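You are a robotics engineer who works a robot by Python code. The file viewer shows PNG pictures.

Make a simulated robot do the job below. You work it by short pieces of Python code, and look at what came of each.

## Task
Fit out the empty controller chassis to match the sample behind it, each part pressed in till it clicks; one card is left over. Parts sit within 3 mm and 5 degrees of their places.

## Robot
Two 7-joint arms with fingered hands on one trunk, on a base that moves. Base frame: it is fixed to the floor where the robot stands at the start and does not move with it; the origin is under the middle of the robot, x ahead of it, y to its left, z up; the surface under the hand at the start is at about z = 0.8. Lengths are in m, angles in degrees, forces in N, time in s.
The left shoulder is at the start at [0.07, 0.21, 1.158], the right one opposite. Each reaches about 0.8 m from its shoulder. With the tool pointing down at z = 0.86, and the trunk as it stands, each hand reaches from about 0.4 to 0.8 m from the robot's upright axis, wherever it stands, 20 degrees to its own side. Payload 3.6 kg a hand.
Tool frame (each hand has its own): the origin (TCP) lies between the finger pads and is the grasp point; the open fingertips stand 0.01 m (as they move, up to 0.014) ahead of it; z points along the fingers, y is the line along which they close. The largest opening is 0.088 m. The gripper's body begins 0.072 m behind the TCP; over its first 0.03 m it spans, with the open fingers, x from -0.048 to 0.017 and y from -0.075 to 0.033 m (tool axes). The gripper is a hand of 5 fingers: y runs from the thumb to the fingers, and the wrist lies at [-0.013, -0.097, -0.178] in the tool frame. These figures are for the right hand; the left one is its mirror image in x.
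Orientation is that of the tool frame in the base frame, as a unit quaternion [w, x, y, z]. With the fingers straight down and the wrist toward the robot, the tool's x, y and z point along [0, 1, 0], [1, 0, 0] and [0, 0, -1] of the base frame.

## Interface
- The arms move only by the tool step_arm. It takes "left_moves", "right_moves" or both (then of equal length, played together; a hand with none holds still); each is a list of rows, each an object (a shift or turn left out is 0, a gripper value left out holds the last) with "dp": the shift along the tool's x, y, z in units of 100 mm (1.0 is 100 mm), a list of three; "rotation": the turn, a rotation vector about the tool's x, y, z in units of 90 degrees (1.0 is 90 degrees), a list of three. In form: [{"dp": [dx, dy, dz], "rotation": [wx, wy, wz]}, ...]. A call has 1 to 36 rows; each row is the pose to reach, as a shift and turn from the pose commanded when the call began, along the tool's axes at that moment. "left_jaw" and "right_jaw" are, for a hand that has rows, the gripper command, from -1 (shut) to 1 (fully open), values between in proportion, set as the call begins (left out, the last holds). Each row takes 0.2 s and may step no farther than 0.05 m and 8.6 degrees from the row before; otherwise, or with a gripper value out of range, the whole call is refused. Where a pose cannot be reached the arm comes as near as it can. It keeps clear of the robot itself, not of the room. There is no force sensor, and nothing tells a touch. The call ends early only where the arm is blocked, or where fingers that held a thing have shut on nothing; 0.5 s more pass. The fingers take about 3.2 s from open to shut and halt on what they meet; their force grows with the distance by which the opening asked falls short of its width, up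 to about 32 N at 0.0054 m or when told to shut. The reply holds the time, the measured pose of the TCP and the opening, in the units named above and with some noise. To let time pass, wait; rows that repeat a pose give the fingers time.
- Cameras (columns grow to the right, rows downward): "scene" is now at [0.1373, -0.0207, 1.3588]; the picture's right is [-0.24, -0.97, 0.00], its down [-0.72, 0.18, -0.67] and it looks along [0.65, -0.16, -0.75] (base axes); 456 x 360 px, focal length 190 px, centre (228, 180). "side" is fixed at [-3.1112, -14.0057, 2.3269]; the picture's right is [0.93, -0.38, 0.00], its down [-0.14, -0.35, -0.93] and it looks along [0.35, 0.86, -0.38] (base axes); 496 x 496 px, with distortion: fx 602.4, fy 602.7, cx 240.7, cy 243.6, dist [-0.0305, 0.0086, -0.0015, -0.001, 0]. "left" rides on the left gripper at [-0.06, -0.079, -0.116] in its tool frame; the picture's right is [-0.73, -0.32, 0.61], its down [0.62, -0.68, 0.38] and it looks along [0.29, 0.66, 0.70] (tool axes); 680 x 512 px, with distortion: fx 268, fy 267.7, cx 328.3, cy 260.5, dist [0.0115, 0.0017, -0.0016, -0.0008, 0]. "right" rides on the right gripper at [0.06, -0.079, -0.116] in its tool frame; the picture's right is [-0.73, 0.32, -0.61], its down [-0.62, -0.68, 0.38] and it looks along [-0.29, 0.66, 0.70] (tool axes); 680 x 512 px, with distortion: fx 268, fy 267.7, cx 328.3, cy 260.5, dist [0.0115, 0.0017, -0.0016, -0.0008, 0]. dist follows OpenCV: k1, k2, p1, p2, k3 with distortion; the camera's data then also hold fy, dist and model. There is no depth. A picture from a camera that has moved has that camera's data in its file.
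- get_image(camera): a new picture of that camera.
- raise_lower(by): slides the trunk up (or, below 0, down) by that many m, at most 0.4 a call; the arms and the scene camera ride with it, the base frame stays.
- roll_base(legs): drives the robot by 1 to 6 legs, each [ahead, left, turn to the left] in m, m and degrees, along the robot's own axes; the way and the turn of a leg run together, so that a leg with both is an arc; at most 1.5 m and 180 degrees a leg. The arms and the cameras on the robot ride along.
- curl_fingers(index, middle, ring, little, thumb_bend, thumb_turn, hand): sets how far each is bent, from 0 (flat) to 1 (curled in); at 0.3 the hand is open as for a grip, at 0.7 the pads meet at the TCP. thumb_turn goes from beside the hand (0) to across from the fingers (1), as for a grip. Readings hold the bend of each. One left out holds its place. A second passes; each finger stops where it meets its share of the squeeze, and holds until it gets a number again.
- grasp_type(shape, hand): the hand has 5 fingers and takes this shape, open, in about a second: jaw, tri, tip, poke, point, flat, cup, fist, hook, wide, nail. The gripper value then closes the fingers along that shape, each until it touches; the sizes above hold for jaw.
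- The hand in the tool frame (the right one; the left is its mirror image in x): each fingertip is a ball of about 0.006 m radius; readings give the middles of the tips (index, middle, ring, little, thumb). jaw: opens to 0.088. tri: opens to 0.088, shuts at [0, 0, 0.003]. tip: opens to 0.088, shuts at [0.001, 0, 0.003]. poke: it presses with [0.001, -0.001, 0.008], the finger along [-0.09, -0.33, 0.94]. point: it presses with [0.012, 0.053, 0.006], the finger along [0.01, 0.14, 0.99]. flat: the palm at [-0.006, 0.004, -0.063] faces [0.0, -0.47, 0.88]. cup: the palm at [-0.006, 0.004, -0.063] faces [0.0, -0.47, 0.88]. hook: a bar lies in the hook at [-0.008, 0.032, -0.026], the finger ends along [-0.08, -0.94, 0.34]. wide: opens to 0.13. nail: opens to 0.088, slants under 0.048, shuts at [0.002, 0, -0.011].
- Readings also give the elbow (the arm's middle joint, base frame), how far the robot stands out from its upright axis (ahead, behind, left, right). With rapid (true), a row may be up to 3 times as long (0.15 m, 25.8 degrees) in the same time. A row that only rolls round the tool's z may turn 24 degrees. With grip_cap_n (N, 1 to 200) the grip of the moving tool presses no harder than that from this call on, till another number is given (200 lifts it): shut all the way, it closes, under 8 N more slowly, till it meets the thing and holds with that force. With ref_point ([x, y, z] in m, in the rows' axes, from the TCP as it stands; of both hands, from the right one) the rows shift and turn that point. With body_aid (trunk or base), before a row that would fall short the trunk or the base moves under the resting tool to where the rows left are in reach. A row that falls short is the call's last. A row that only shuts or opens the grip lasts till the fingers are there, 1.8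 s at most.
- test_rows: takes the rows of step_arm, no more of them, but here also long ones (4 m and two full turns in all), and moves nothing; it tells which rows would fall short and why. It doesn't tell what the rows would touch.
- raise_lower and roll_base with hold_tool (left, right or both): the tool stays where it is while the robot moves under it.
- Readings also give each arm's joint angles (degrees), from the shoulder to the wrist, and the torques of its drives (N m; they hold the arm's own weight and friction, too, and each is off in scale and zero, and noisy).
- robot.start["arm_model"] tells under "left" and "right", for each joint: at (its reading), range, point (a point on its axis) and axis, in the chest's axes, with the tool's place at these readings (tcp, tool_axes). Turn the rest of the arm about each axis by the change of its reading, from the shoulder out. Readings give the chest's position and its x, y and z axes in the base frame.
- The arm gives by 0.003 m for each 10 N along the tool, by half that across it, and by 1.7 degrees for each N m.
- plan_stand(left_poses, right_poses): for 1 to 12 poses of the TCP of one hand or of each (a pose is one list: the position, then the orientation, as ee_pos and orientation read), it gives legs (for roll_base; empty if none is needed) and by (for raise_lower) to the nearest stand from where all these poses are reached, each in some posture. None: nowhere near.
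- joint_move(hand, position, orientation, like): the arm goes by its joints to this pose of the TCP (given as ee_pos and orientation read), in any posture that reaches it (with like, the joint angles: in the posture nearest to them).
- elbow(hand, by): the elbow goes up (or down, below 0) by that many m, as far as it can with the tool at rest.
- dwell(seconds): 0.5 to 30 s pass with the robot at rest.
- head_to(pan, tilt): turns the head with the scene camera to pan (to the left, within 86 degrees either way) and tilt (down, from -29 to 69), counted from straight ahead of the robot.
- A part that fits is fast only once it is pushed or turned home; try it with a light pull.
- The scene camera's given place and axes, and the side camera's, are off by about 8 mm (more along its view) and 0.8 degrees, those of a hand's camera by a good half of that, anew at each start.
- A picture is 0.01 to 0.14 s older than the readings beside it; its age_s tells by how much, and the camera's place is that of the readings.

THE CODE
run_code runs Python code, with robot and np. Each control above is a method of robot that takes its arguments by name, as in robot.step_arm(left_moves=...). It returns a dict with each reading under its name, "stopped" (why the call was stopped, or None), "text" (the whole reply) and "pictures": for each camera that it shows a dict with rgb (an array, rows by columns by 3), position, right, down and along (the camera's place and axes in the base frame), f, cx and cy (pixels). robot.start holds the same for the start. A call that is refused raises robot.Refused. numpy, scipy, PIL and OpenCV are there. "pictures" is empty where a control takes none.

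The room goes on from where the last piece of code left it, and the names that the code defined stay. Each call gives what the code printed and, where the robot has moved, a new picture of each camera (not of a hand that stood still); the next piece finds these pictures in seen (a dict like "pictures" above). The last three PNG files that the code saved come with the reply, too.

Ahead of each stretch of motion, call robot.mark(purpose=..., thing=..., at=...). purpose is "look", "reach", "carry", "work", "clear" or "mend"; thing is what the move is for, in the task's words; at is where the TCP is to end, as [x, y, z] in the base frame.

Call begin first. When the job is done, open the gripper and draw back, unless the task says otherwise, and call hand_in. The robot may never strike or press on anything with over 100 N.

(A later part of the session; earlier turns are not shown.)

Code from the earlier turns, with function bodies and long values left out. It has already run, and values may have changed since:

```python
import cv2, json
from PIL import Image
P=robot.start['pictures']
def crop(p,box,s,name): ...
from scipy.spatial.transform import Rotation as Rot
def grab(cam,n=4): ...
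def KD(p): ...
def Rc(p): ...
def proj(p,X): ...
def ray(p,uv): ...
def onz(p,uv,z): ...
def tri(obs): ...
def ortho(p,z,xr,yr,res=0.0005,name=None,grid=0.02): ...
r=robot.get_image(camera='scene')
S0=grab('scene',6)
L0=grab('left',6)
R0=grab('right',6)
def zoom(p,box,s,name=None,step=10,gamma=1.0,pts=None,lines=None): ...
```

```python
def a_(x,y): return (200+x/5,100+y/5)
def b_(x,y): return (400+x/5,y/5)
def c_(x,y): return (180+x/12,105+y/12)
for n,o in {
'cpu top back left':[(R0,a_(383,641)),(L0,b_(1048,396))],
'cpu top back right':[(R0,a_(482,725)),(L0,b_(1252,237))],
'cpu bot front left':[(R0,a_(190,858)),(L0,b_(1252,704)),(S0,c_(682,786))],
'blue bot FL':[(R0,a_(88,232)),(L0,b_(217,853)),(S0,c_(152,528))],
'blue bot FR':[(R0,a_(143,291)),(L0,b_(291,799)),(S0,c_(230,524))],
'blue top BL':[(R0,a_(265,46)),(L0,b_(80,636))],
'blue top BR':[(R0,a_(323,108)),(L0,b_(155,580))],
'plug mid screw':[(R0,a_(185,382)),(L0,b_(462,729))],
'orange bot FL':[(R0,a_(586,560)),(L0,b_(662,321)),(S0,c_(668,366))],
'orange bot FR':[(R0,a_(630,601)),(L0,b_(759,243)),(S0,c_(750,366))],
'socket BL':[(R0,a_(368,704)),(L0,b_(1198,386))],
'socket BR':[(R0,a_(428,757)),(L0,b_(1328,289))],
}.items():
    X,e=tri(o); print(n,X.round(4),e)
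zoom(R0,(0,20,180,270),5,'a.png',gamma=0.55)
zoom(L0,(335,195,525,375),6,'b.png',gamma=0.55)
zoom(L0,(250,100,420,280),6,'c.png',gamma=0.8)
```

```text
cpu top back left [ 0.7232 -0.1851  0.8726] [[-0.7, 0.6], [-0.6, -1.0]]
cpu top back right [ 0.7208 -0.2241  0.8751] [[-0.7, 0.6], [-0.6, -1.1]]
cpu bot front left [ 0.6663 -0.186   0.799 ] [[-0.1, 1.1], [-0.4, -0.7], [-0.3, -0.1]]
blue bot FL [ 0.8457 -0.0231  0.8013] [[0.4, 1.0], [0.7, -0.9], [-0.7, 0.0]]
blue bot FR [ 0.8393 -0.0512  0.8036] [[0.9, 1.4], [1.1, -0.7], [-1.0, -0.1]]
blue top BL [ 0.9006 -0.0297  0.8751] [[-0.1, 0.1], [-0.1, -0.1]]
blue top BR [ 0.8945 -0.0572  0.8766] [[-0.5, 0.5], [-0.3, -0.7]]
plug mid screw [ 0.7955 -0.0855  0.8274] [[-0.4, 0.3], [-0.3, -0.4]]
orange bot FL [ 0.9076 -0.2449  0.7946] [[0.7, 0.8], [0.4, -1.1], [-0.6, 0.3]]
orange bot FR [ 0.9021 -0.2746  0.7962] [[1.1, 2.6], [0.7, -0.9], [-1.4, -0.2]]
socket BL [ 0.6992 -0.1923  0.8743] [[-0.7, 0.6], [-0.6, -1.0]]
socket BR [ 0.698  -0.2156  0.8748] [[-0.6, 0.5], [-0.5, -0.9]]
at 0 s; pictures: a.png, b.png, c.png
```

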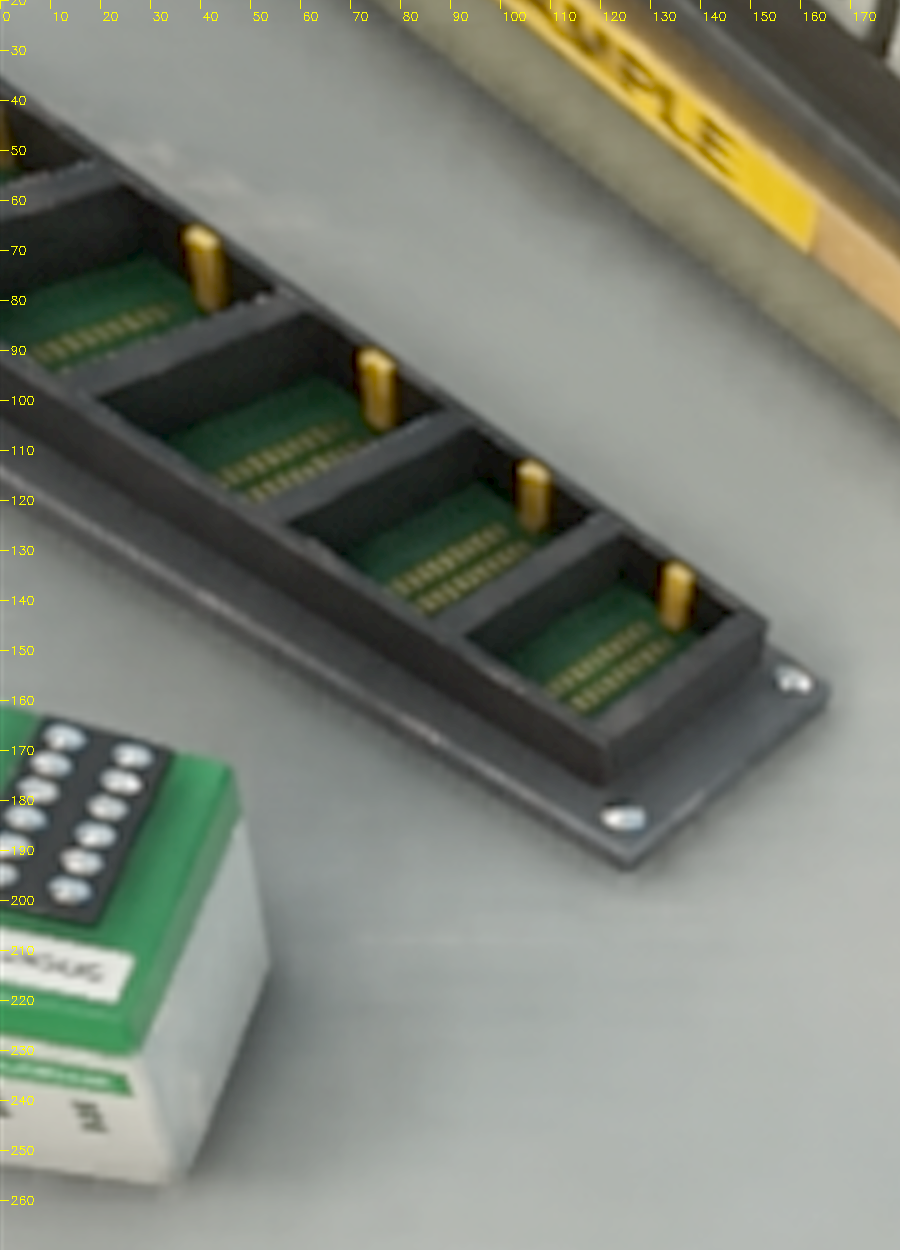

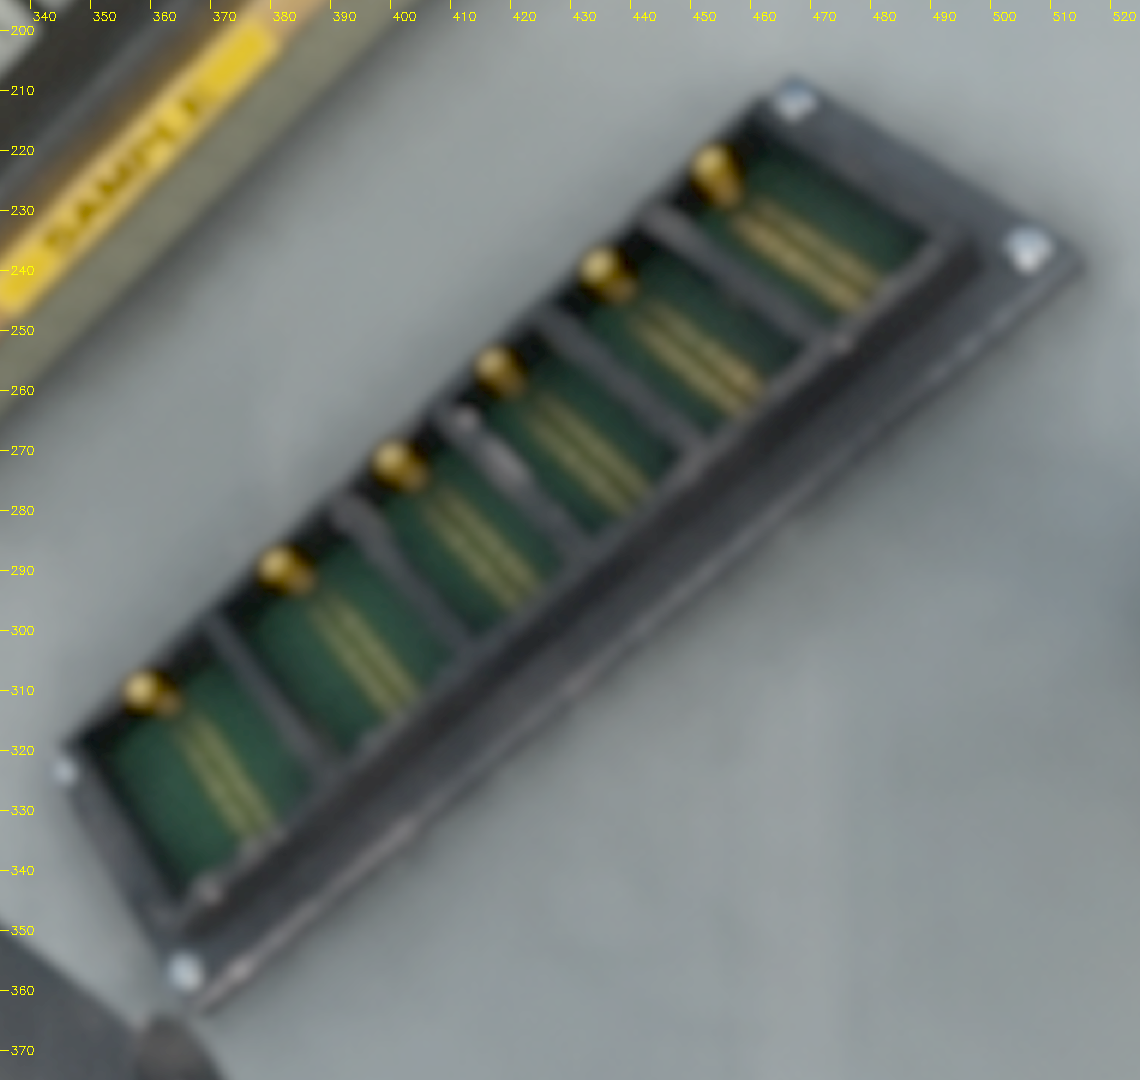

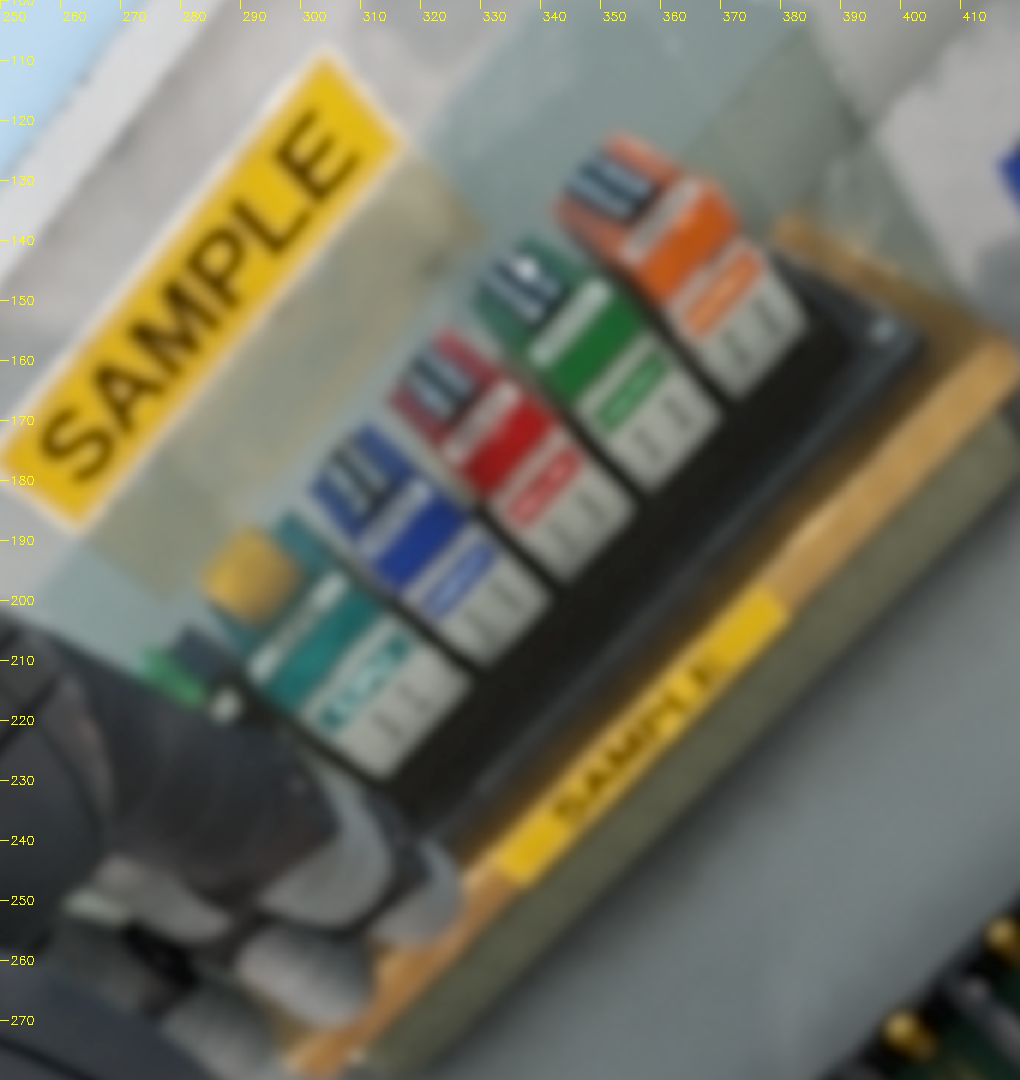

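```python
def ra(x,y): return (x/5,20+y/5)
def lb(x,y): return (335+x/6,195+y/6)
for n,o in {
'screw BR':[(R0,ra(793,680)),(L0,lb(794,101))],
'screw FR':[(R0,ra(624,817)),(L0,lb(1028,248))],
'pin6':[(R0,ra(679,568)),(L0,lb(711,160))],
'pin5':[(R0,ra(533,467)),(L0,lb(597,264))],
'pin4':[(R0,ra(375,357)),(L0,lb(492,362))],
'pin3':[(R0,ra(200,234)),(L0,lb(390,458))],
'rim FR':[(R0,ra(607,742)),(L0,lb(970,232))],
}.items():
    X,e=tri(o); print(n,X.round(4),e)
print('pins L',onz(L0,[lb(141,688),lb(277,564),lb(390,458),lb(492,362),lb(597,264),lb(711,160)],0.83).round(4))
print('screws L',onz(L0,[lb(64,771),lb(184,972),lb(794,101),lb(1028,248)],0.808).round(4))
print('power top S',onz(S0,[c_(860,292),c_(945,342),c_(1060,295),c_(975,245)],0.875).round(4))
print('power bot L',onz(L0,[b_(995,213),b_(1232,180)],0.8).round(4))
print('power bot R',onz(R0,[a_(618,820),a_(735,862)],0.8).round(4))
print('yellow',tri([(R0,a_(512,587)),(L0,b_(790,350))]),tri([(R0,a_(534,636)),(L0,b_(897,305))]))
print('plug',tri([(R0,a_(185,358)),(L0,b_(424,731))]),tri([(R0,a_(185,405)),(L0,b_(500,725))]))
for z in (0.1,0.2,0.3,0.4): print('base front',z,onz(S0,[(245,324),(195,338),(270,350)],z).round(3))
print('legs',onz(S0,[(105,313),(265,253),(290,250)],0.0).round(3))
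AM=robot.start['arm_model']
def fk(hand,q):
    m=AM[hand]; T=np.eye(4); pts=[]
    for i in range(7):
        a=np.array(m['axis'][i]);a/=np.linalg.norm(a);p=np.array(m['point'][i]);R=Rot.from_rotvec(a*np.radians(q[i]-m['at'][i])).as_matrix()
        pts.append((T@np.r_[p,1])[:3])
        A=np.eye(4);A[:3,:3]=R;A[:3,3]=p-R@p;T=T@A
    return (T@np.r_[m['tcp'],1])[:3],T[:3,:3]@np.array(m['tool_axes']).T,np.array(pts)
RD=np.array([[0,1,0],[1,0,0],[0,0,-1.]])
def Rz(a): return Rot.from_euler('z',a,degrees=True).as_matrix()
def Rtool(yaw,tx=0,ty=0): return Rz(yaw)@RD@Rot.from_euler('xy',[tx,ty],degrees=True).as_matrix()
def quat(R):
    x,y,z,w=Rot.from_matrix(R).as_quat(); return [float(w),float(x),float(y),float(z)]
def q2R(q): return Rot.from_quat([q[1],q[2],q[3],q[0]]).as_matrix()
def pose(p,yaw,tx=0,ty=0): return [float(x) for x in p]+quat(Rtool(yaw,tx,ty))
for nm,ps in {'power115':[pose([.835,-.33,.862],115)],'power+slot':[pose([.835,-.33,.862],115),pose([.68,.24,.87],6)],
 'rest':[pose([.93,-.26,.862],-10),pose([.68,.24,.87],6),pose([.56,.015,.862],33),pose([.64,-.28,.862],0),pose([.87,-.04,.862],-5)]}.items():
    print(nm,robot.plan_stand(right_poses=ps)['text'])
```

```text
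screw BR [0.7356 0.0081 0.8131] [[-0.3, 0.2], [-0.2, -0.3]]
screw FR [ 6.649e-01 -3.000e-04  8.129e-01] [[-0.5, 0.3], [-0.3, -0.4]]
pin6 [0.7225 0.0357 0.836 ] [[-0.7, 0.4], [-0.4, -0.6]]
pin5 [0.7191 0.0725 0.8348] [[-0.6, 0.4], [-0.3, -0.5]]
pin4 [0.7147 0.1083 0.835 ] [[-0.6, 0.3], [-0.3, -0.4]]
pin3 [0.7102 0.1445 0.8352] [[-0.8, 0.4], [-0.3, -0.5]]
rim FR [0.668  0.0088 0.8312] [[-0.9, 0.5], [-0.5, -0.7]]
pins L [[0.7017 0.2403 0.83  ]
 [0.7072 0.1876 0.83  ]
 [0.7124 0.1453 0.83  ]
 [0.7169 0.1086 0.83  ]
 [0.7212 0.0724 0.83  ]
 [0.7252 0.035  0.83  ]]
screws L [[ 0.7077  0.2835  0.808 ]
 [ 0.6359  0.2746  0.808 ]
 [ 0.7383  0.0071  0.808 ]
 [ 0.6665 -0.0012  0.808 ]]
power top S [[ 0.8272 -0.2978  0.875 ]
 [ 0.7895 -0.3177  0.875 ]
 [ 0.8078 -0.3694  0.875 ]
 [ 0.8469 -0.3504  0.875 ]]
power bot L [[ 0.8395 -0.2901  0.8   ]
 [ 0.7926 -0.3072  0.8   ]]
power bot R [[ 0.7965 -0.3092  0.8   ]
 [ 0.8217 -0.3663  0.8   ]]
yellow (array([ 0.82525708, -0.21590773,  0.82965538]), [[-0.2, 0.2], [-0.2, -0.3]]) (array([ 0.80998024, -0.2325498 ,  0.83209109]), [[-0.4, 0.3], [-0.3, -0.7]])
plug (array([ 0.80501241, -0.07968842,  0.82695668]), [[-0.2, 0.2], [-0.2, -0.3]]) (array([ 0.78609183, -0.09107755,  0.82864204]), [[-0.4, 0.3], [-0.3, -0.5]])
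base front 0.1 [[ 0.216 -0.133  0.1  ]
 [ 0.222  0.131  0.1  ]
 [ 0.089 -0.223  0.1  ]]
base front 0.2 [[ 0.21  -0.124  0.2  ]
 [ 0.215  0.119  0.2  ]
 [ 0.093 -0.207  0.2  ]]
base front 0.3 [[ 0.204 -0.115  0.3  ]
 [ 0.209  0.107  0.3  ]
 [ 0.097 -0.191  0.3  ]]
base front 0.4 [[ 0.198 -0.106  0.4  ]
 [ 0.202  0.095  0.4  ]
 [ 0.1   -0.174  0.4  ]]
legs [[ 0.467  0.644  0.   ]
 [ 0.577 -0.4    0.   ]
 [ 0.554 -0.582  0.   ]]
power115 legs: [[0.375, -0.075, 0.0]]
by: 0.0
power+slot legs: [[0.375, 0.0, 0.0], [0.0, 0.0, 15.0]]
by: 0.0
rest legs: [[0.3, 0.0, 0.0], [0.0, 0.0, 15.0]]
by: 0.1
at 0 s; pictures: scene, side
```

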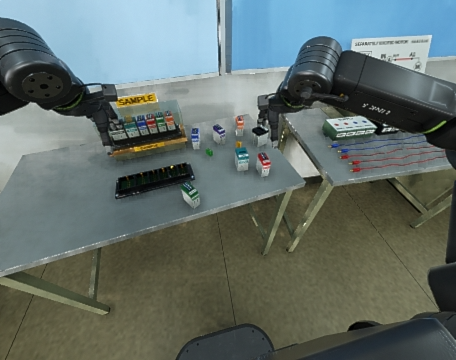

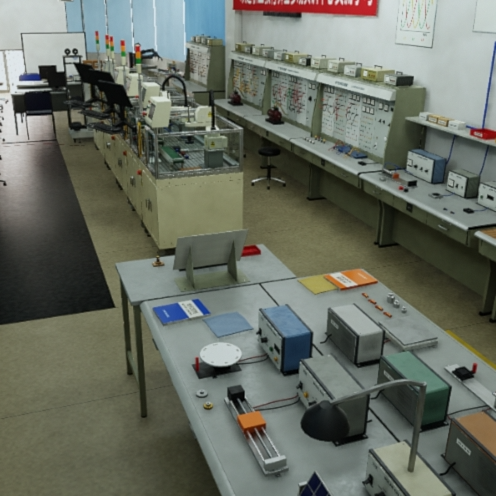

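```python
import time
def _rod(a,t):
    K=np.array([[0,-a[2],a[1]],[a[2],0,-a[0]],[-a[1],a[0],0]]);return np.eye(3)+np.sin(t)*K+(1-np.cos(t))*K@K
AMn={h:dict(ax=np.array(AM[h]['axis'])/np.linalg.norm(AM[h]['axis'],axis=1)[:,None],pt=np.array(AM[h]['point']),at=np.array(AM[h]['at']),rg=np.array(AM[h]['range']),tcp=np.array(AM[h]['tcp']),R=np.array(AM[h]['tool_axes']).T) for h in AM}
def fkj(hand,q):
    m=AMn[hand];R=np.eye(3);t=np.zeros(3);P=[];A=[]
    for i in range(7):
        P.append(R@m['pt'][i]+t);A.append(R@m['ax'][i])
        r=_rod(m['ax'][i],np.radians(q[i]-m['at'][i])); t=R@(m['pt'][i]-r@m['pt'][i])+t; R=R@r
    p=R@m['tcp']+t;P=np.array(P);A=np.array(A)
    return p,R@m['R'],np.r_[np.cross(A,p-P).T,A.T*0.2],P
def ik(hand,p,R,q0,it=120,center=True):
    m=AMn[hand];q=np.array(q0,float);lo,hi=m['rg'].T
    for k in range(it):
        pp,RR,J,P=fkj(hand,q); E=R@RR.T
        e=np.r_[p-pp,0.2*Rot.from_matrix(E).as_rotvec()]
        w=np.clip(np.minimum(q-lo,hi-q)/10,0.05,1); W=np.diag(w)
        Ji=W@J.T@np.linalg.inv(J@W@J.T+1e-5*np.eye(6))
        dq=np.degrees(Ji@e)
        if center and k<it-15:
            g=3*(np.exp(-(q-lo)/12)-np.exp(-(hi-q)/12)); dq+=(np.eye(7)-Ji@J)@g*2
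        n=np.abs(dq).max()
        if n>15:dq*=15/n
        q=np.clip(q+dq,lo,hi)
    return q,np.linalg.norm(e),np.minimum(q-lo,hi-q).min(),P
def ikw(hand,p,R,stand,q0=None,it=60):
    x,y,h,z=stand; Rb=Rz(h); c=np.array([x,y,z])+Rb@[0.005,0.001,0]
    return ik(hand,Rb.T@(np.array(p)-c),Rb.T@R,q0 if q0 is not None else AM[hand]['at'],it)
T={'pow':([.82,-.333,.862],112),'s1':([.675,.236,.87],6.6),'s1u':([.675,.236,.93],6.6),'s6':([.695,.03,.87],6.6),'s6u':([.695,.03,.97],6.6),'or':([.93,-.26,.862],-10),'oru':([.93,-.26,.96],-10),'gr':([.56,.015,.862],33),'red':([.64,-.28,.862],0),'blue':([.87,-.04,.862],-5),'yel':([.818,-.224,.82],-42),'plug':([.795,-.085,.82],-60)}
t0=time.time()
for st in [(0.25,0,0,1.157),(0.3,0,0,1.157),(0.3,0,0,1.25),(0.3,0,15,1.25),(0.3,0.05,7,1.25),(0.3,0.05,7,1.33),(0.33,0.05,7,1.25),(0.3,0.1,7,1.25),(0.25,0.05,20,1.25),(0.25,0.05,30,1.25)]:
    s=''
    for n,(p,y) in T.items():
        q,e,mg,P=ikw('right',p,Rtool(y),st); s+=' %s:%s'%(n,'%.0f'%mg if e<0.001 else 'X%.0f'%(e*1000))
    print(st,s)
print(time.time()-t0)
```

```text
(0.25, 0, 0, 1.157)  pow:X531 s1:1 s1u:1 s6:16 s6u:20 or:28 oru:21 gr:4 red:5 blue:20 yel:12 plug:8
(0.3, 0, 0, 1.157)  pow:X558 s1:X11 s1u:X7 s6:14 s6u:16 or:24 oru:18 gr:X19 red:X30 blue:18 yel:9 plug:8
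(0.3, 0, 0, 1.25)  pow:X551 s1:X2 s1u:X11 s6:10 s6u:15 or:25 oru:24 gr:X4 red:2 blue:20 yel:12 plug:7
(0.3, 0, 15, 1.25)  pow:X557 s1:7 s1u:7 s6:6 s6u:8 or:20 oru:24 gr:X49 red:X82 blue:16 yel:9 plug:6
(0.3, 0.05, 7, 1.25)  pow:X562 s1:7 s1u:7 s6:7 s6u:7 or:26 oru:27 gr:X43 red:X41 blue:16 yel:12 plug:7
(0.3, 0.05, 7, 1.33)  pow:X559 s1:8 s1u:7 s6:2 s6u:7 or:21 oru:28 gr:X60 red:6 blue:10 yel:11 plug:9
(0.33, 0.05, 7, 1.25)  pow:X568 s1:4 s1u:4 s6:4 s6u:3 or:22 oru:26 gr:X87 red:X59 blue:14 yel:10 plug:5
(0.3, 0.1, 7, 1.25)  pow:X584 s1:9 s1u:11 s6:2 s6u:2 or:33 oru:32 gr:X76 red:2 blue:14 yel:12 plug:7
(0.25, 0.05, 20, 1.25)  pow:X582 s1:11 s1u:13 s6:6 s6u:6 or:33 oru:33 gr:X74 red:1 blue:16 yel:15 plug:7
(0.25, 0.05, 30, 1.25)  pow:X667 s1:9 s1u:11 s6:1 s6u:X11 or:31 oru:38 gr:X94 red:4 blue:13 yel:13 plug:5
1.3304705619812012
at 0 s; pictures: none, as the robot has not moved
```

```python
rng=np.random.default_rng(0)
def ikm(hand,p,R,st,n=14):
    best={1:None,-1:None}
    for i in range(n):
        q0=[rng.uniform(20,130),rng.uniform(10,80),rng.uniform(-110,0),rng.uniform(40,120),rng.uniform(-140,140),60*(-1)**i,rng.uniform(-150,150)]
        q,e,mg,P=ikw(hand,p,R,st,q0,70)
        if e<0.001:
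            b=1 if q[5]>0 else -1
            if best[b] is None or mg>best[b][0]: best[b]=(mg,q,P)
    return best
for st in [(0.15,0,0,1.157),(0.2,0.05,7,1.157),(0.2,0.05,7,1.25),(0.25,0.0,7,1.25),(0.3,0,7,1.157),(0.375,-0.075,0,1.157),(0.3,-0.05,20,1.157)]:
    print(st)
    for n,(p,y) in T.items():
        b=ikm('right',p,Rtool(y),st)
        print('  ',n,[(None if b[k] is None else (round(b[k][0]),b[k][1].round().astype(int).tolist())) for k in (1,-1)])
```

```text
(0.15, 0, 0, 1.157)
   pow [None, None]
   s1 [None, None]
   s1u [(1, [85, -22, -95, 56, -128, 75, -102]), (1, [85, -22, -95, 56, 52, -75, 78])]
   s6 [(25, [99, 10, -122, 94, -126, 56, -83]), (25, [100, 10, -122, 94, 54, -56, 98])]
   s6u [(21, [110, 13, -116, 98, -112, 60, -91]), (25, [114, 11, -121, 98, 70, -56, 91])]
   or [None, None]
   oru [None, None]
   gr [(20, [90, 26, -114, 124, -144, 61, -95]), (20, [90, 26, -114, 124, 36, -61, 85])]
   red [(25, [93, 69, -117, 119, -139, 50, -108]), (25, [69, 71, -89, 119, 41, -56, 64])]
   blue [(24, [78, 1, -91, 36, -125, 54, -128]), (24, [74, 1, -79, 36, 45, -57, 49])]
   yel [(22, [90, 21, -125, 62, -116, 59, -78]), (18, [86, 23, -118, 63, 59, -63, 99])]
   plug [(7, [88, -4, -131, 45, -98, 74, -63]), (7, [88, -4, -131, 45, 82, -74, 117])]
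(0.2, 0.05, 7, 1.157)
   pow [None, None]
   s1 [(14, [100, -9, -121, 88, -118, 66, -70]), (15, [99, -8, -120, 88, 61, -66, 110])]
   s1u [(14, [110, -9, -120, 91, -108, 64, -72]), (15, [109, -8, -119, 91, 71, -65, 108])]
   s6 [(17, [102, 29, -126, 118, -136, 64, -72]), (18, [104, 28, -128, 118, 44, -63, 109])]
   s6u [(17, [118, 31, -123, 122, -119, 64, -80]), (18, [119, 31, -124, 122, 61, -63, 101])]
   or [(34, [85, 43, -107, 54, -105, 40, -138]), (39, [82, 44, -101, 54, 71, -42, 41])]
   oru [(31, [100, 46, -115, 60, -98, 47, -141]), (27, [91, 47, -97, 60, 72, -54, 37])]
   gr [(1, [81, 47, -112, 143, -155, 71, -95]), (1, [80, 47, -111, 143, 25, -72, 84])]
   red [(10, [-14, 109, -24, 129, -154, 34, -90]), (15, [-9, 106, -27, 129, 29, -36, 84])]
   blue [(29, [93, 29, -118, 78, -122, 52, -99]), (25, [88, 31, -109, 78, 54, -56, 77])]
   yel [(16, [91, 48, -121, 88, -130, 65, -71]), (12, [84, 50, -111, 88, 46, -69, 105])]
   plug [(8, [99, 18, -137, 83, -105, 73, -43]), (8, [99, 18, -136, 83, 75, -73, 137])]
(0.2, 0.05, 7, 1.25)
   pow [None, None]
   s1 [(14, [82, -9, -120, 78, -134, 67, -71]), (14, [81, -8, -119, 78, 46, -67, 108])]
   s1u [(14, [93, -9, -121, 85, -124, 67, -70]), (14, [93, -8, -120, 85, 56, -67, 110])]
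   s6 [(15, [89, 25, -130, 109, -149, 61, -66]), (10, [68, 34, -103, 109, 25, -71, 93])]
   s6u [None, (15, [100, 31, -122, 119, 44, -66, 105])]
   or [(28, [76, 33, -117, 37, -92, 27, -144]), (35, [58, 33, -58, 37, 48, -42, 25])]
   oru [(33, [84, 44, -103, 55, -108, 42, -139]), (34, [77, 45, -88, 55, 64, -47, 38])]
   gr [None, (13, [71, 43, -120, 131, 9, -64, 90])]
   red [(4, [-11, 10, 29, 119, -157, 77, 167]), (25, [-23, 78, -13, 119, 24, -42, 64])]
   blue [(27, [73, 27, -102, 67, -137, 50, -103]), (30, [81, 25, -117, 67, 49, -45, 84])]
   yel [(15, [26, -6, 22, 75, 147, 66, -148]), (20, [70, 44, -107, 76, 39, -61, 108])]
   plug [(10, [82, 17, -130, 69, -115, 71, -43]), (3, [27, -19, 12, 69, -56, -78, 66])]
(0.25, 0.0, 7, 1.25)
   pow [None, None]
   s1 [(6, [77, -17, -117, 73, -135, 73, -70]), (6, [77, -17, -116, 73, 45, -74, 109])]
   s1u [(6, [90, -17, -117, 81, -124, 73, -68]), (6, [90, -17, -117, 81, 56, -73, 112])]
   s6 [(13, [90, 14, -131, 112, -147, 68, -56]), (10, [87, 17, -127, 112, 32, -71, 120])]
   s6u [(15, [109, 14, -130, 122, -131, 66, -56]), (14, [108, 15, -129, 122, 48, -67, 122])]
   or [(35, [75, 44, -107, 66, -129, 38, -112]), (40, [71, 44, -100, 66, 49, -41, 65])]
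   oru [(32, [92, 49, -115, 78, -119, 45, -115]), (26, [74, 51, -86, 78, 52, -55, 56])]
   gr [None, (7, [-26, -4, -28, 133, -11, -74, -7])]
   red [(4, [-32, 42, 7, 131, -160, 62, -147]), (13, [-31, 35, 10, 131, 20, -64, 25])]
   blue [(21, [73, 26, -104, 79, -143, 59, -92]), (27, [81, 23, -117, 79, 43, -54, 96])]
   yel [(14, [78, 41, -122, 89, -140, 67, -55]), (12, [75, 43, -116, 89, 38, -69, 122])]
   plug [(8, [86, 10, -136, 78, -110, 73, -31]), (8, [85, 10, -136, 78, 70, -73, 149])]
(0.3, 0, 7, 1.157)
   pow [(5, [99, 59, -131, 66, -33, 76, 62]), (4, [98, 59, -128, 66, 145, -77, -117])]
   s1 [(3, [98, -20, -116, 90, -117, 76, -59]), (3, [98, -20, -116, 90, 63, -76, 121])]
   s1u [(3, [110, -20, -113, 93, -107, 75, -61]), (3, [110, -20, -113, 93, 73, -75, 119])]
   s6 [(13, [112, 7, -134, 129, -133, 68, -43]), (12, [111, 8, -133, 129, 47, -69, 136])]
   s6u [(10, [130, 12, -127, 134, -114, 62, -53]), (10, [130, 12, -126, 134, 66, -63, 127])]
   or [(24, [75, 59, -90, 93, -133, 57, -114]), (28, [95, 56, -119, 93, 52, -48, 75])]
   oru [None, (25, [110, 58, -120, 97, 64, -56, 67])]
   gr [None, None]
   red [None, None]
   blue [(20, [100, 27, -125, 102, -129, 61, -75]), (19, [99, 28, -124, 102, 50, -62, 104])]
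   yel [(7, [101, 47, -136, 113, -133, 74, -48]), (7, [100, 47, -135, 113, 47, -74, 132])]
   plug [(6, [105, 11, -141, 102, -101, 75, -21]), (6, [105, 11, -140, 102, 79, -75, 159])]
(0.375, -0.075, 0, 1.157)
   pow [(17, [96, 59, -121, 92, -46, 64, 82]), (16, [95, 59, -118, 92, 133, -65, -98])]
   s1 [None, None]
   s1u [None, None]
   s6 [(6, [111, -17, -122, 121, -121, 73, -39]), (6, [111, -17, -122, 121, 59, -73, 141])]
   s6u [(11, [133, -12, -113, 125, -102, 63, -46]), (11, [133, -12, -113, 125, 77, -64, 134])]
   or [(22, [97, 43, -121, 107, -135, 59, -86]), (16, [86, 46, -107, 107, 42, -65, 87])]
   oru [(20, [115, 43, -125, 111, -119, 61, -92]), (15, [108, 46, -116, 111, 59, -66, 85])]
   gr [None, (5, [-49, -15, -62, 139, -46, -73, -10])]
   red [None, None]
   blue [(17, [104, 3, -127, 102, -123, 64, -61]), (15, [103, 4, -126, 102, 56, -66, 118])]
   yel [(6, [105, 19, -141, 120, -124, 75, -27]), (6, [105, 19, -141, 120, 56, -75, 153])]
   plug [(8, [107, -13, -138, 100, -89, 73, -14]), (6, [107, -13, -138, 100, 91, -73, 166])]
(0.3, -0.05, 20, 1.157)
   pow [(18, [-48, 123, -7, 83, -4, 61, 46]), (7, [90, 83, -112, 83, 132, -74, -105])]
   s1 [(6, [103, -17, -122, 88, -110, 73, -54]), (6, [103, -17, -122, 88, 70, -73, 126])]
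   s1u [(7, [114, -16, -120, 91, -100, 72, -56]), (7, [114, -16, -120, 91, 80, -72, 124])]
   s6 [(10, [115, 9, -137, 131, -128, 70, -33]), (10, [114, 10, -136, 131, 52, -71, 145])]
   s6u [(8, [134, 13, -131, 136, -110, 64, -45]), (8, [134, 13, -131, 136, 70, -65, 135])]
   or [(25, [94, 73, -117, 105, -135, 56, -98]), (26, [96, 72, -120, 105, 45, -55, 83])]
   oru [(16, [114, 76, -121, 109, -123, 65, -108]), (22, [-34, 125, 9, 109, 66, -43, 87])]
   gr [None, None]
   red [None, None]
   blue [(14, [102, 37, -128, 109, -131, 67, -67]), (13, [100, 38, -126, 109, 48, -68, 112])]
   yel [(2, [105, 57, -143, 122, -134, 79, -39]), (2, [105, 57, -143, 122, 46, -79, 141])]
   plug [(4, [106, 19, -143, 108, -99, 77, -13]), (4, [106, 19, -142, 108, 80, -77, 167])]
at 0 s; pictures: none, as the robot has not moved
```

```python
def slot0(i): return np.array([[.674,.236],[.680,.184],[.685,.142],[.689,.105],[.693,.069],[.697,.032]][i-1])
TA={'gr':([.56,.015,.862],33),'s5':([*slot0(5),.87],6.6),'red':([.64,-.28,.862],0),'s4':([*slot0(4),.87],6.6),'s4u':([*slot0(4),.96],6.6),'cpu':([.693,-.205,.862],0),'s2':([*slot0(2),.87],6.6),'s2u':([*slot0(2),.96],6.6)}
for st in [(0,0,0,1.157),(0,0,0,1.1),(0.1,0.04,7,1.157)]:
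    print(st)
    for n,(p,y) in TA.items():
        q,e,mg,P=ikw('right',p,Rtool(y),st,it=100); print('  ',n,round(e*1000,1),round(mg),q.round())
TB={'pow':([.82,-.333,.862],112),'powu':([.82,-.333,.96],112),'s1':([*slot0(1),.87],6.6),'s1u':([*slot0(1),.97],6.6),'s3':([*slot0(3),.87],6.6),'s6':([*slot0(6),.87],6.6),'s6u':([*slot0(6),.96],6.6),'or':T['or'],'blue':T['blue'],'yel':T['yel'],'plug':T['plug'],'plug120':([.795,-.085,.82],120),'plug30':([.795,-.085,.82],30),'s1_96':([*slot0(1),.89],96),'s1_-84':([*slot0(1),.89],-84)}
for st in [(0.28,0,25,1.157),(0.3,0,20,1.2),(0.28,-0.05,30,1.2),(0.25,-0.1,35,1.2),(0.3,0.0,15,1.25)]:
    print(st)
    for n,(p,y) in TB.items():
        q,e,mg,P=ikw('right',p,Rtool(y),st,q0=[96, 59, -121, 92, -46, 64, 82] if y>60 else [100,10,-122,94,-126,56,-83],it=100); print('  ',n,round(e*1000,1),round(mg),q.round())
print(tri([(S0,(156,93)),(L0,(304,108.5))]))
```

```text
(0, 0, 0, 1.157)
   gr 0.0 33 [  83.   23. -102.   91. -126.   48. -129.]
   s5 0.0 11 [  80.  -12.  -96.   27. -117.   50. -135.]
   red 0.0 33 [  78.   49.  -93.   81. -122.   48. -134.]
   s4 15.3 0 [  78.  -23. -103.    7. -105.   47. -144.]
   s4u 0.0 5 [  89.  -18.  -94.   22. -110.   58. -139.]
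   cpu 0.0 33 [  80.   32.  -95.   64. -119.   48. -134.]
   s2 105.9 0 [  79.  -23. -128.   10.  -84.   48. -133.]
   s2u 93.7 0 [  88.  -23. -107.    9.  -97.   57. -138.]
(0, 0, 0, 1.1)
   gr 0.0 30 [  91.   24. -103.   95. -118.   51. -129.]
   s5 0.0 15 [  87.   -8.  -98.   36. -112.   55. -133.]
   red 0.0 29 [  86.   51.  -95.   84. -117.   52. -136.]
   s4 0.0 2 [  85.  -21.  -93.   17. -113.   54. -141.]
   s4u 0.0 4 [  95.  -19.  -95.   20. -104.   62. -142.]
   cpu 0.0 29 [  87.   34.  -97.   68. -114.   52. -135.]
   s2 96.1 0 [  85.  -23. -114.   10.  -94.   53. -136.]
   s2u 94.9 0 [  94.  -23. -101.    8.  -98.   61. -141.]
(0.1, 0.04, 7, 1.157)
   gr 0.0 20 [  81.   46. -104.  124. -142.   59. -111.]
   s5 0.0 23 [  94.   21. -115.   90. -127.   58.  -92.]
   red 0.0 33 [  66.   80.  -85.  110. -131.   48. -126.]
   s4 0.0 22 [  94.   14. -116.   86. -125.   59.  -90.]
   s4u 0.0 22 [ 108.   14. -118.   90. -111.   59.  -94.]
   cpu 0.0 27 [  74.   64.  -92.  102. -133.   54. -119.]
   s2 0.0 21 [  92.    0. -115.   73. -121.   60.  -90.]
   s2u 0.0 20 [ 106.    1. -117.   77. -107.   61.  -93.]
(0.28, 0, 25, 1.157)
   pow 0.0 1 [ 114.   88. -139.   71.  -45.   80.   64.]
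   powu 0.0 4 [-24. 123. -29.  76.  -4.  77.  45.]
   s1 0.0 13 [ 110.   -7. -130.  104. -111.   68.  -44.]
   s1u 0.0 16 [ 128.   -5. -126.  108.  -95.   65.  -52.]
   s3 0.0 11 [ 114.    5. -136.  123. -121.   69.  -36.]
   s6 0.0 4 [ 113.   29. -141.  140. -138.   76.  -39.]
   s6u 3.1 0 [ 131.   33. -137.  144. -120.   71.  -48.]
   or 0.0 31 [  88.   85. -110.  101. -132.   50. -109.]
   blue 0.0 13 [  99.   56. -124.  113. -137.   68.  -76.]
   yel 0.0 3 [ 103.   78. -138.  121. -142.   78.  -53.]
   plug 0.0 0 [ 108.   36. -147.  114. -108.   78.  -15.]
   plug120 0.0 25 [  83.   68. -111.   94.  -52.   56.   90.]
   plug30 0.0 14 [  73.   79. -106.  125. -150.   46. -111.]
   s1_96 0.0 2 [ 120.    5. -145.  105.  -22.    1.  141.]
   s1_-84 46.1 0 [ 111.  -23. -147.   62.  -37.   81.  -12.]
(0.3, 0, 20, 1.2)
   pow 0.0 7 [  86.   80. -118.   71.  -42.   74.   61.]
   powu 21.8 0 [ 132.   86. -147.   79.  -48.   81.   73.]
   s1 0.0 10 [ 101.  -13. -128.   98. -117.   71.  -44.]
   s1u 0.0 11 [ 120.  -12. -124.  104. -101.   67.  -49.]
   s3 0.0 11 [ 106.   -2. -135.  117. -126.   70.  -34.]
   s6 0.0 5 [ 105.   18. -142.  134. -143.   76.  -34.]
   s6u 0.0 2 [ 123.   20. -138.  142. -127.   71.  -39.]
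   or 0.0 26 [  82.   77. -110.   99. -138.   47. -101.]
   blue 0.0 15 [  92.   47. -124.  110. -142.   66.  -70.]
   yel 0.0 5 [  91.   67. -134.  117. -145.   76.  -45.]
   plug 0.0 4 [  98.   28. -143.  109. -111.   77.  -12.]
   plug120 0.0 30 [  77.   59. -111.   91.  -53.   51.   88.]
   plug30 0.0 7 [  48.   70.  -85.  121. -157.   48. -114.]
   s1_96 0.0 4 [ 113.   -3. -143.  101.   -2.   -2.  119.]
   s1_-84 80.5 0 [ 101.  -23. -142.   55.  -48.   81.   -8.]
(0.28, -0.05, 30, 1.2)
   pow 0.0 11 [  75.   91. -107.   77.  -43.   70.   65.]
   powu 0.0 10 [ -0. 109. -37.  85. -25.  71.  61.]
   s1 0.0 11 [ 100.   -8. -130.   93. -114.   70.  -46.]
   s1u 0.0 13 [ 118.   -7. -128.   99.  -99.   68.  -51.]
   s3 0.0 10 [ 105.    4. -136.  113. -123.   71.  -35.]
   s6 0.0 5 [ 105.   23. -142.  132. -139.   76.  -32.]
   s6u 0.0 5 [ 123.   25. -139.  139. -124.   73.  -38.]
   or 0.0 24 [  80.   84. -110.  102. -140.   50.  -95.]
   blue 0.0 13 [  93.   53. -124.  109. -140.   68.  -67.]
   yel 0.0 3 [  94.   72. -138.  119. -143.   78.  -41.]
   plug 0.0 3 [  99.   34. -143.  108. -109.   78.  -11.]
   plug120 0.0 33 [  76.   66. -109.   92.  -53.   48.   91.]
   plug30 0.0 5 [  39.   74.  -76.  122. -159.   51. -108.]
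   s1_96 0.0 2 [ 111.    4. -145.   97.   53.   -3.   66.]
   s1_-84 74.4 0 [  96.  -23. -147.   43.  -43.   81.  -13.]
(0.25, -0.1, 35, 1.2)
   pow 0.0 13 [  75.   91. -107.   77.  -41.   68.   68.]
   powu 0.0 8 [ 20. 103. -47.  84. -35.  73.  72.]
   s1 0.0 11 [  97.   -5. -129.   81. -112.   70.  -54.]
   s1u 0.0 12 [ 114.   -5. -129.   88.  -98.   69.  -58.]
   s3 0.0 11 [ 102.    7. -134.  104. -120.   70.  -42.]
   s6 0.0 7 [ 104.   26. -139.  124. -135.   74.  -38.]
   s6u 0.0 9 [ 121.   27. -138.  131. -121.   72.  -44.]
   or 0.0 25 [  81.   83. -110.   98. -139.   51.  -93.]
   blue 0.0 14 [  92.   51. -124.  102. -136.   67.  -68.]
   yel 0.0 4 [  95.   69. -138.  114. -138.   77.  -38.]
   plug 0.0 4 [  98.   33. -142.  100. -104.   77.  -15.]
   plug120 0.0 33 [  76.   64. -109.   86.  -50.   48.   91.]
   plug30 0.0 7 [  61.   71.  -97.  117. -157.   50. -100.]
   s1_96 0.0 3 [ 107.    6. -144.   86.  -43.    6.  161.]
   s1_-84 125.2 0 [  84.  -23. -147.   14.  -50.   81.  -22.]
(0.3, 0.0, 15, 1.25)
   pow 0.0 10 [  76.   67. -116.   61.  -37.   71.   55.]
   powu 0.0 4 [ 104.   74. -132.   73.  -40.   77.   65.]
   s1 0.0 7 [  88.  -16. -127.   88. -126.   74.  -50.]
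   s1u 0.0 7 [ 107.  -16. -122.   98. -111.   72.  -50.]
   s3 0.0 9 [  95.   -6. -135.  108. -132.   72.  -38.]
   s6 0.0 6 [  94.   14. -140.  124. -148.   75.  -37.]
   s6u 0.0 9 [ 113.   14. -138.  134. -135.   71.  -38.]
   or 0.0 21 [  75.   64. -110.   90. -143.   43.  -96.]
   blue 0.0 19 [  84.   37. -123.  100. -145.   62.  -69.]
   yel 0.0 9 [  80.   56. -128.  107. -147.   72.  -43.]
   plug 0.0 6 [  89.   20. -140.   97. -114.   75.  -15.]
   plug120 0.0 31 [  72.   47. -111.   78.  -50.   50.   81.]
   plug30 0.0 6 [  28.   56.  -63.  110. -158.   48. -130.]
   s1_96 0.0 4 [ 103.   -9. -143.   91.  -15.   -1.  127.]
   s1_-84 129.5 0 [  87.  -23. -141.   43.  -59.   81.   -9.]
(array([1.09130725, 0.09441907, 0.96558938]), [[-0.1, -0.3], [0.5, 0.4]])
at 0 s; pictures: none, as the robot has not moved
```

```python
def show(r,hands=('right',)):
    print('t',r.get('time_s'),'stopped',r['stopped'])
    for h in hands:
        R=q2R(r[h+'_orientation']); e=Rot.from_matrix(R@RD.T).as_euler('xyz',degrees=True)
        print(h,r[h+'_ee_pos'],e.round(2),'w',r[h+'_width'],'q',r[h+'_joint angles'])
robot.mark(purpose='reach',thing='green analogue card',at=[0.67,-0.11,1.07])
r=robot.roll_base(legs=[[0.115,0.03,6.5]]); print(r['text'])
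r=robot.grasp_type(shape='tri',hand='right'); print(r['text'])
S1=grab('scene');L1=grab('left');R1=grab('right')
for i in range(3): print(robot.get_image(camera='right')['pictures']['right']['position'])
```

```text
time_s: 1.8
left_ee_pos: [0.6457, 0.2504, 1.0954]
left_orientation: [-0.002, 0.665, 0.747, -0.001]
left_width: 0.0876
left_shape: jaw
left_bend: [0.3, 0.3, 0.3, 0.3, 0.3, 0.97]
left_fingertips: [[-0.0048, 0.0482, 0.0018], [0.0086, 0.0496, 0.0029], [0.023, 0.0502, 0.0003], [0.0361, 0.0474, -0.0155], [-0.0005, -0.0498, 0.0002]]
left_joint angles: [106.8, 44.9, -89.5, 106.4, 72.3, -81.0, 62.8]
left_joint torques: [12.95, -1.52, 6.48, -1.71, -0.3, 0.49, -0.11]
left_elbow: [0.3592, 0.4745, 1.2291]
right_ee_pos: [0.6632, -0.1157, 1.0681]
right_orientation: [-0.001, 0.666, 0.746, -0.001]
right_width: 0.0876
right_shape: jaw
right_bend: [0.3, 0.3, 0.3, 0.3, 0.3, 0.97]
right_fingertips: [[0.0056, 0.0486, 0.0018], [-0.0085, 0.0503, 0.003], [-0.0228, 0.0493, 0.001], [-0.0363, 0.0472, -0.0157], [-0.0001, -0.0505, 0.0013]]
right_joint angles: [97.9, 57.8, -82.5, 115.0, -111.3, 81.0, -122.2]
right_joint torques: [11.38, -0.87, 5.39, -0.17, -0.46, -0.08, 0.05]
right_elbow: [0.4182, -0.386, 1.1869]
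trunk travel left (down, up): [-0.693, 0.247]
robot x, y, heading: [0.1114, 0.0361, 6.3]
stands out: [0.62, 0.267, 0.47, 0.522]
chest position: [0.1157, 0.0368, 1.1566]
chest axes: [[0.9936, 0.1133, -0.0041], [-0.1133, 0.9936, -0.0001], [0.0041, 0.0006, 1.0]]
head pan, tilt: [-13.7, 48.0]
time_s: 2.7
left_ee_pos: [0.6463, 0.2487, 1.0977]
left_orientation: [-0.001, 0.665, 0.747, 0.0]
left_width: 0.0876
left_shape: jaw
left_bend: [0.3, 0.3, 0.3, 0.3, 0.3, 0.97]
left_fingertips: [[-0.0048, 0.0482, 0.0018], [0.0086, 0.0496, 0.0029], [0.023, 0.0502, 0.0003], [0.0361, 0.0474, -0.0155], [-0.0005, -0.0498, 0.0002]]
left_joint angles: [106.9, 45.0, -89.5, 106.5, 72.2, -81.0, 62.9]
left_joint torques: [12.39, -1.62, 6.23, -2.4, -0.31, 0.56, -0.19]
left_elbow: [0.3592, 0.4745, 1.2291]
right_ee_pos: [0.6614, -0.1182, 1.0685]
right_orientation: [-0.001, 0.666, 0.746, -0.001]
right_width: 0.0865
right_shape: tri
right_bend: [0.31, 0.3, 0.92, 0.92, 0.3, 0.97]
right_fingertips: [[0.0081, 0.0487, 0.002], [-0.0063, 0.0495, 0.0027], [-0.0215, -0.0054, -0.0419], [-0.0309, -0.0062, -0.0461], [-0.0001, -0.0505, 0.0013]]
right_joint angles: [98.0, 57.8, -82.5, 115.0, -111.3, 81.0, -122.1]
right_joint torques: [11.43, -1.27, 4.65, -1.07, -0.47, -0.22, -0.03]
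right_elbow: [0.4162, -0.3826, 1.186]
trunk travel left (down, up): [-0.693, 0.247]
robot x, y, heading: [0.1114, 0.036, 6.3]
stands out: [0.618, 0.267, 0.47, 0.522]
chest position: [0.1147, 0.0354, 1.1571]
chest axes: [[0.9936, 0.1131, -0.0028], [-0.1131, 0.9936, 0.0003], [0.0028, 0.0, 1.0]]
head pan, tilt: [-13.7, 48.1]
[ 0.5769 -0.0664  1.1858]
[ 0.5769 -0.0664  1.1858]
[ 0.5769 -0.0664  1.1858]
at 3 s; pictures: scene, right, left, side
```

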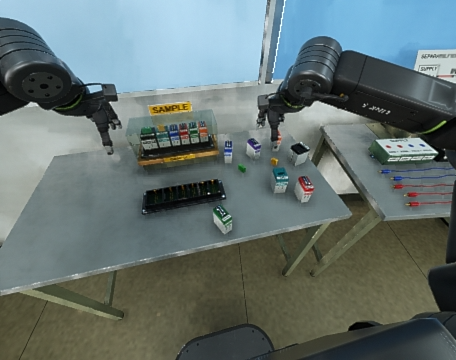

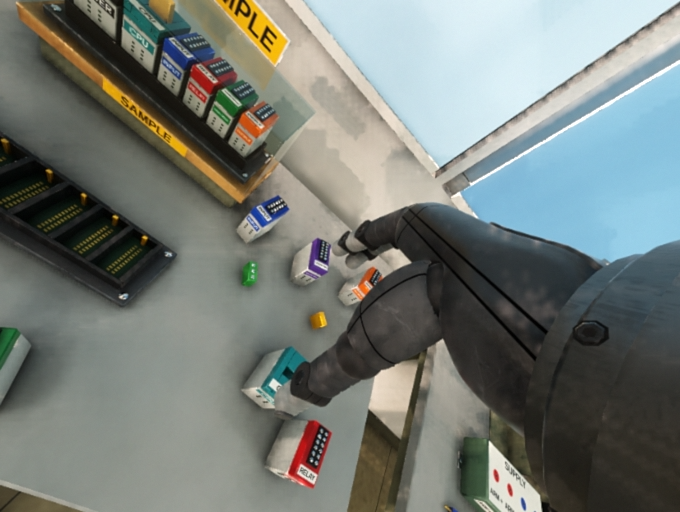

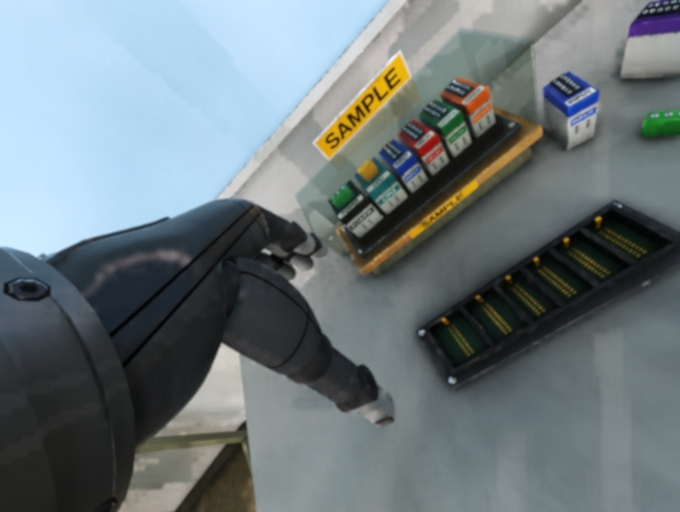

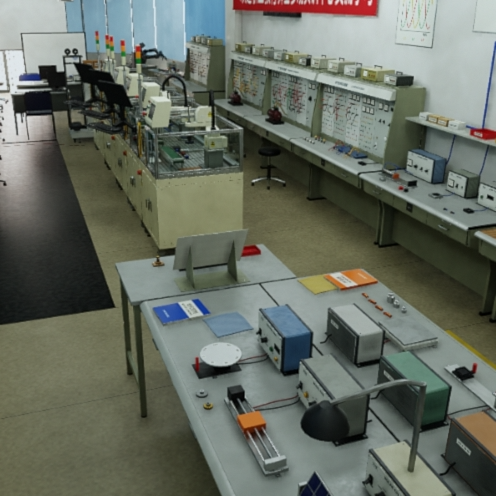

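```python
zoom(L1,(315,65,525,255),6,'a.png',gamma=0.8)
zoom(L1,(405,190,680,400),5,'b.png',gamma=0.6)
zoom(R1,(0,120,190,320),6,'c.png',gamma=0.55)
```

```text
at 3 s; pictures: a.png, b.png, c.png
```

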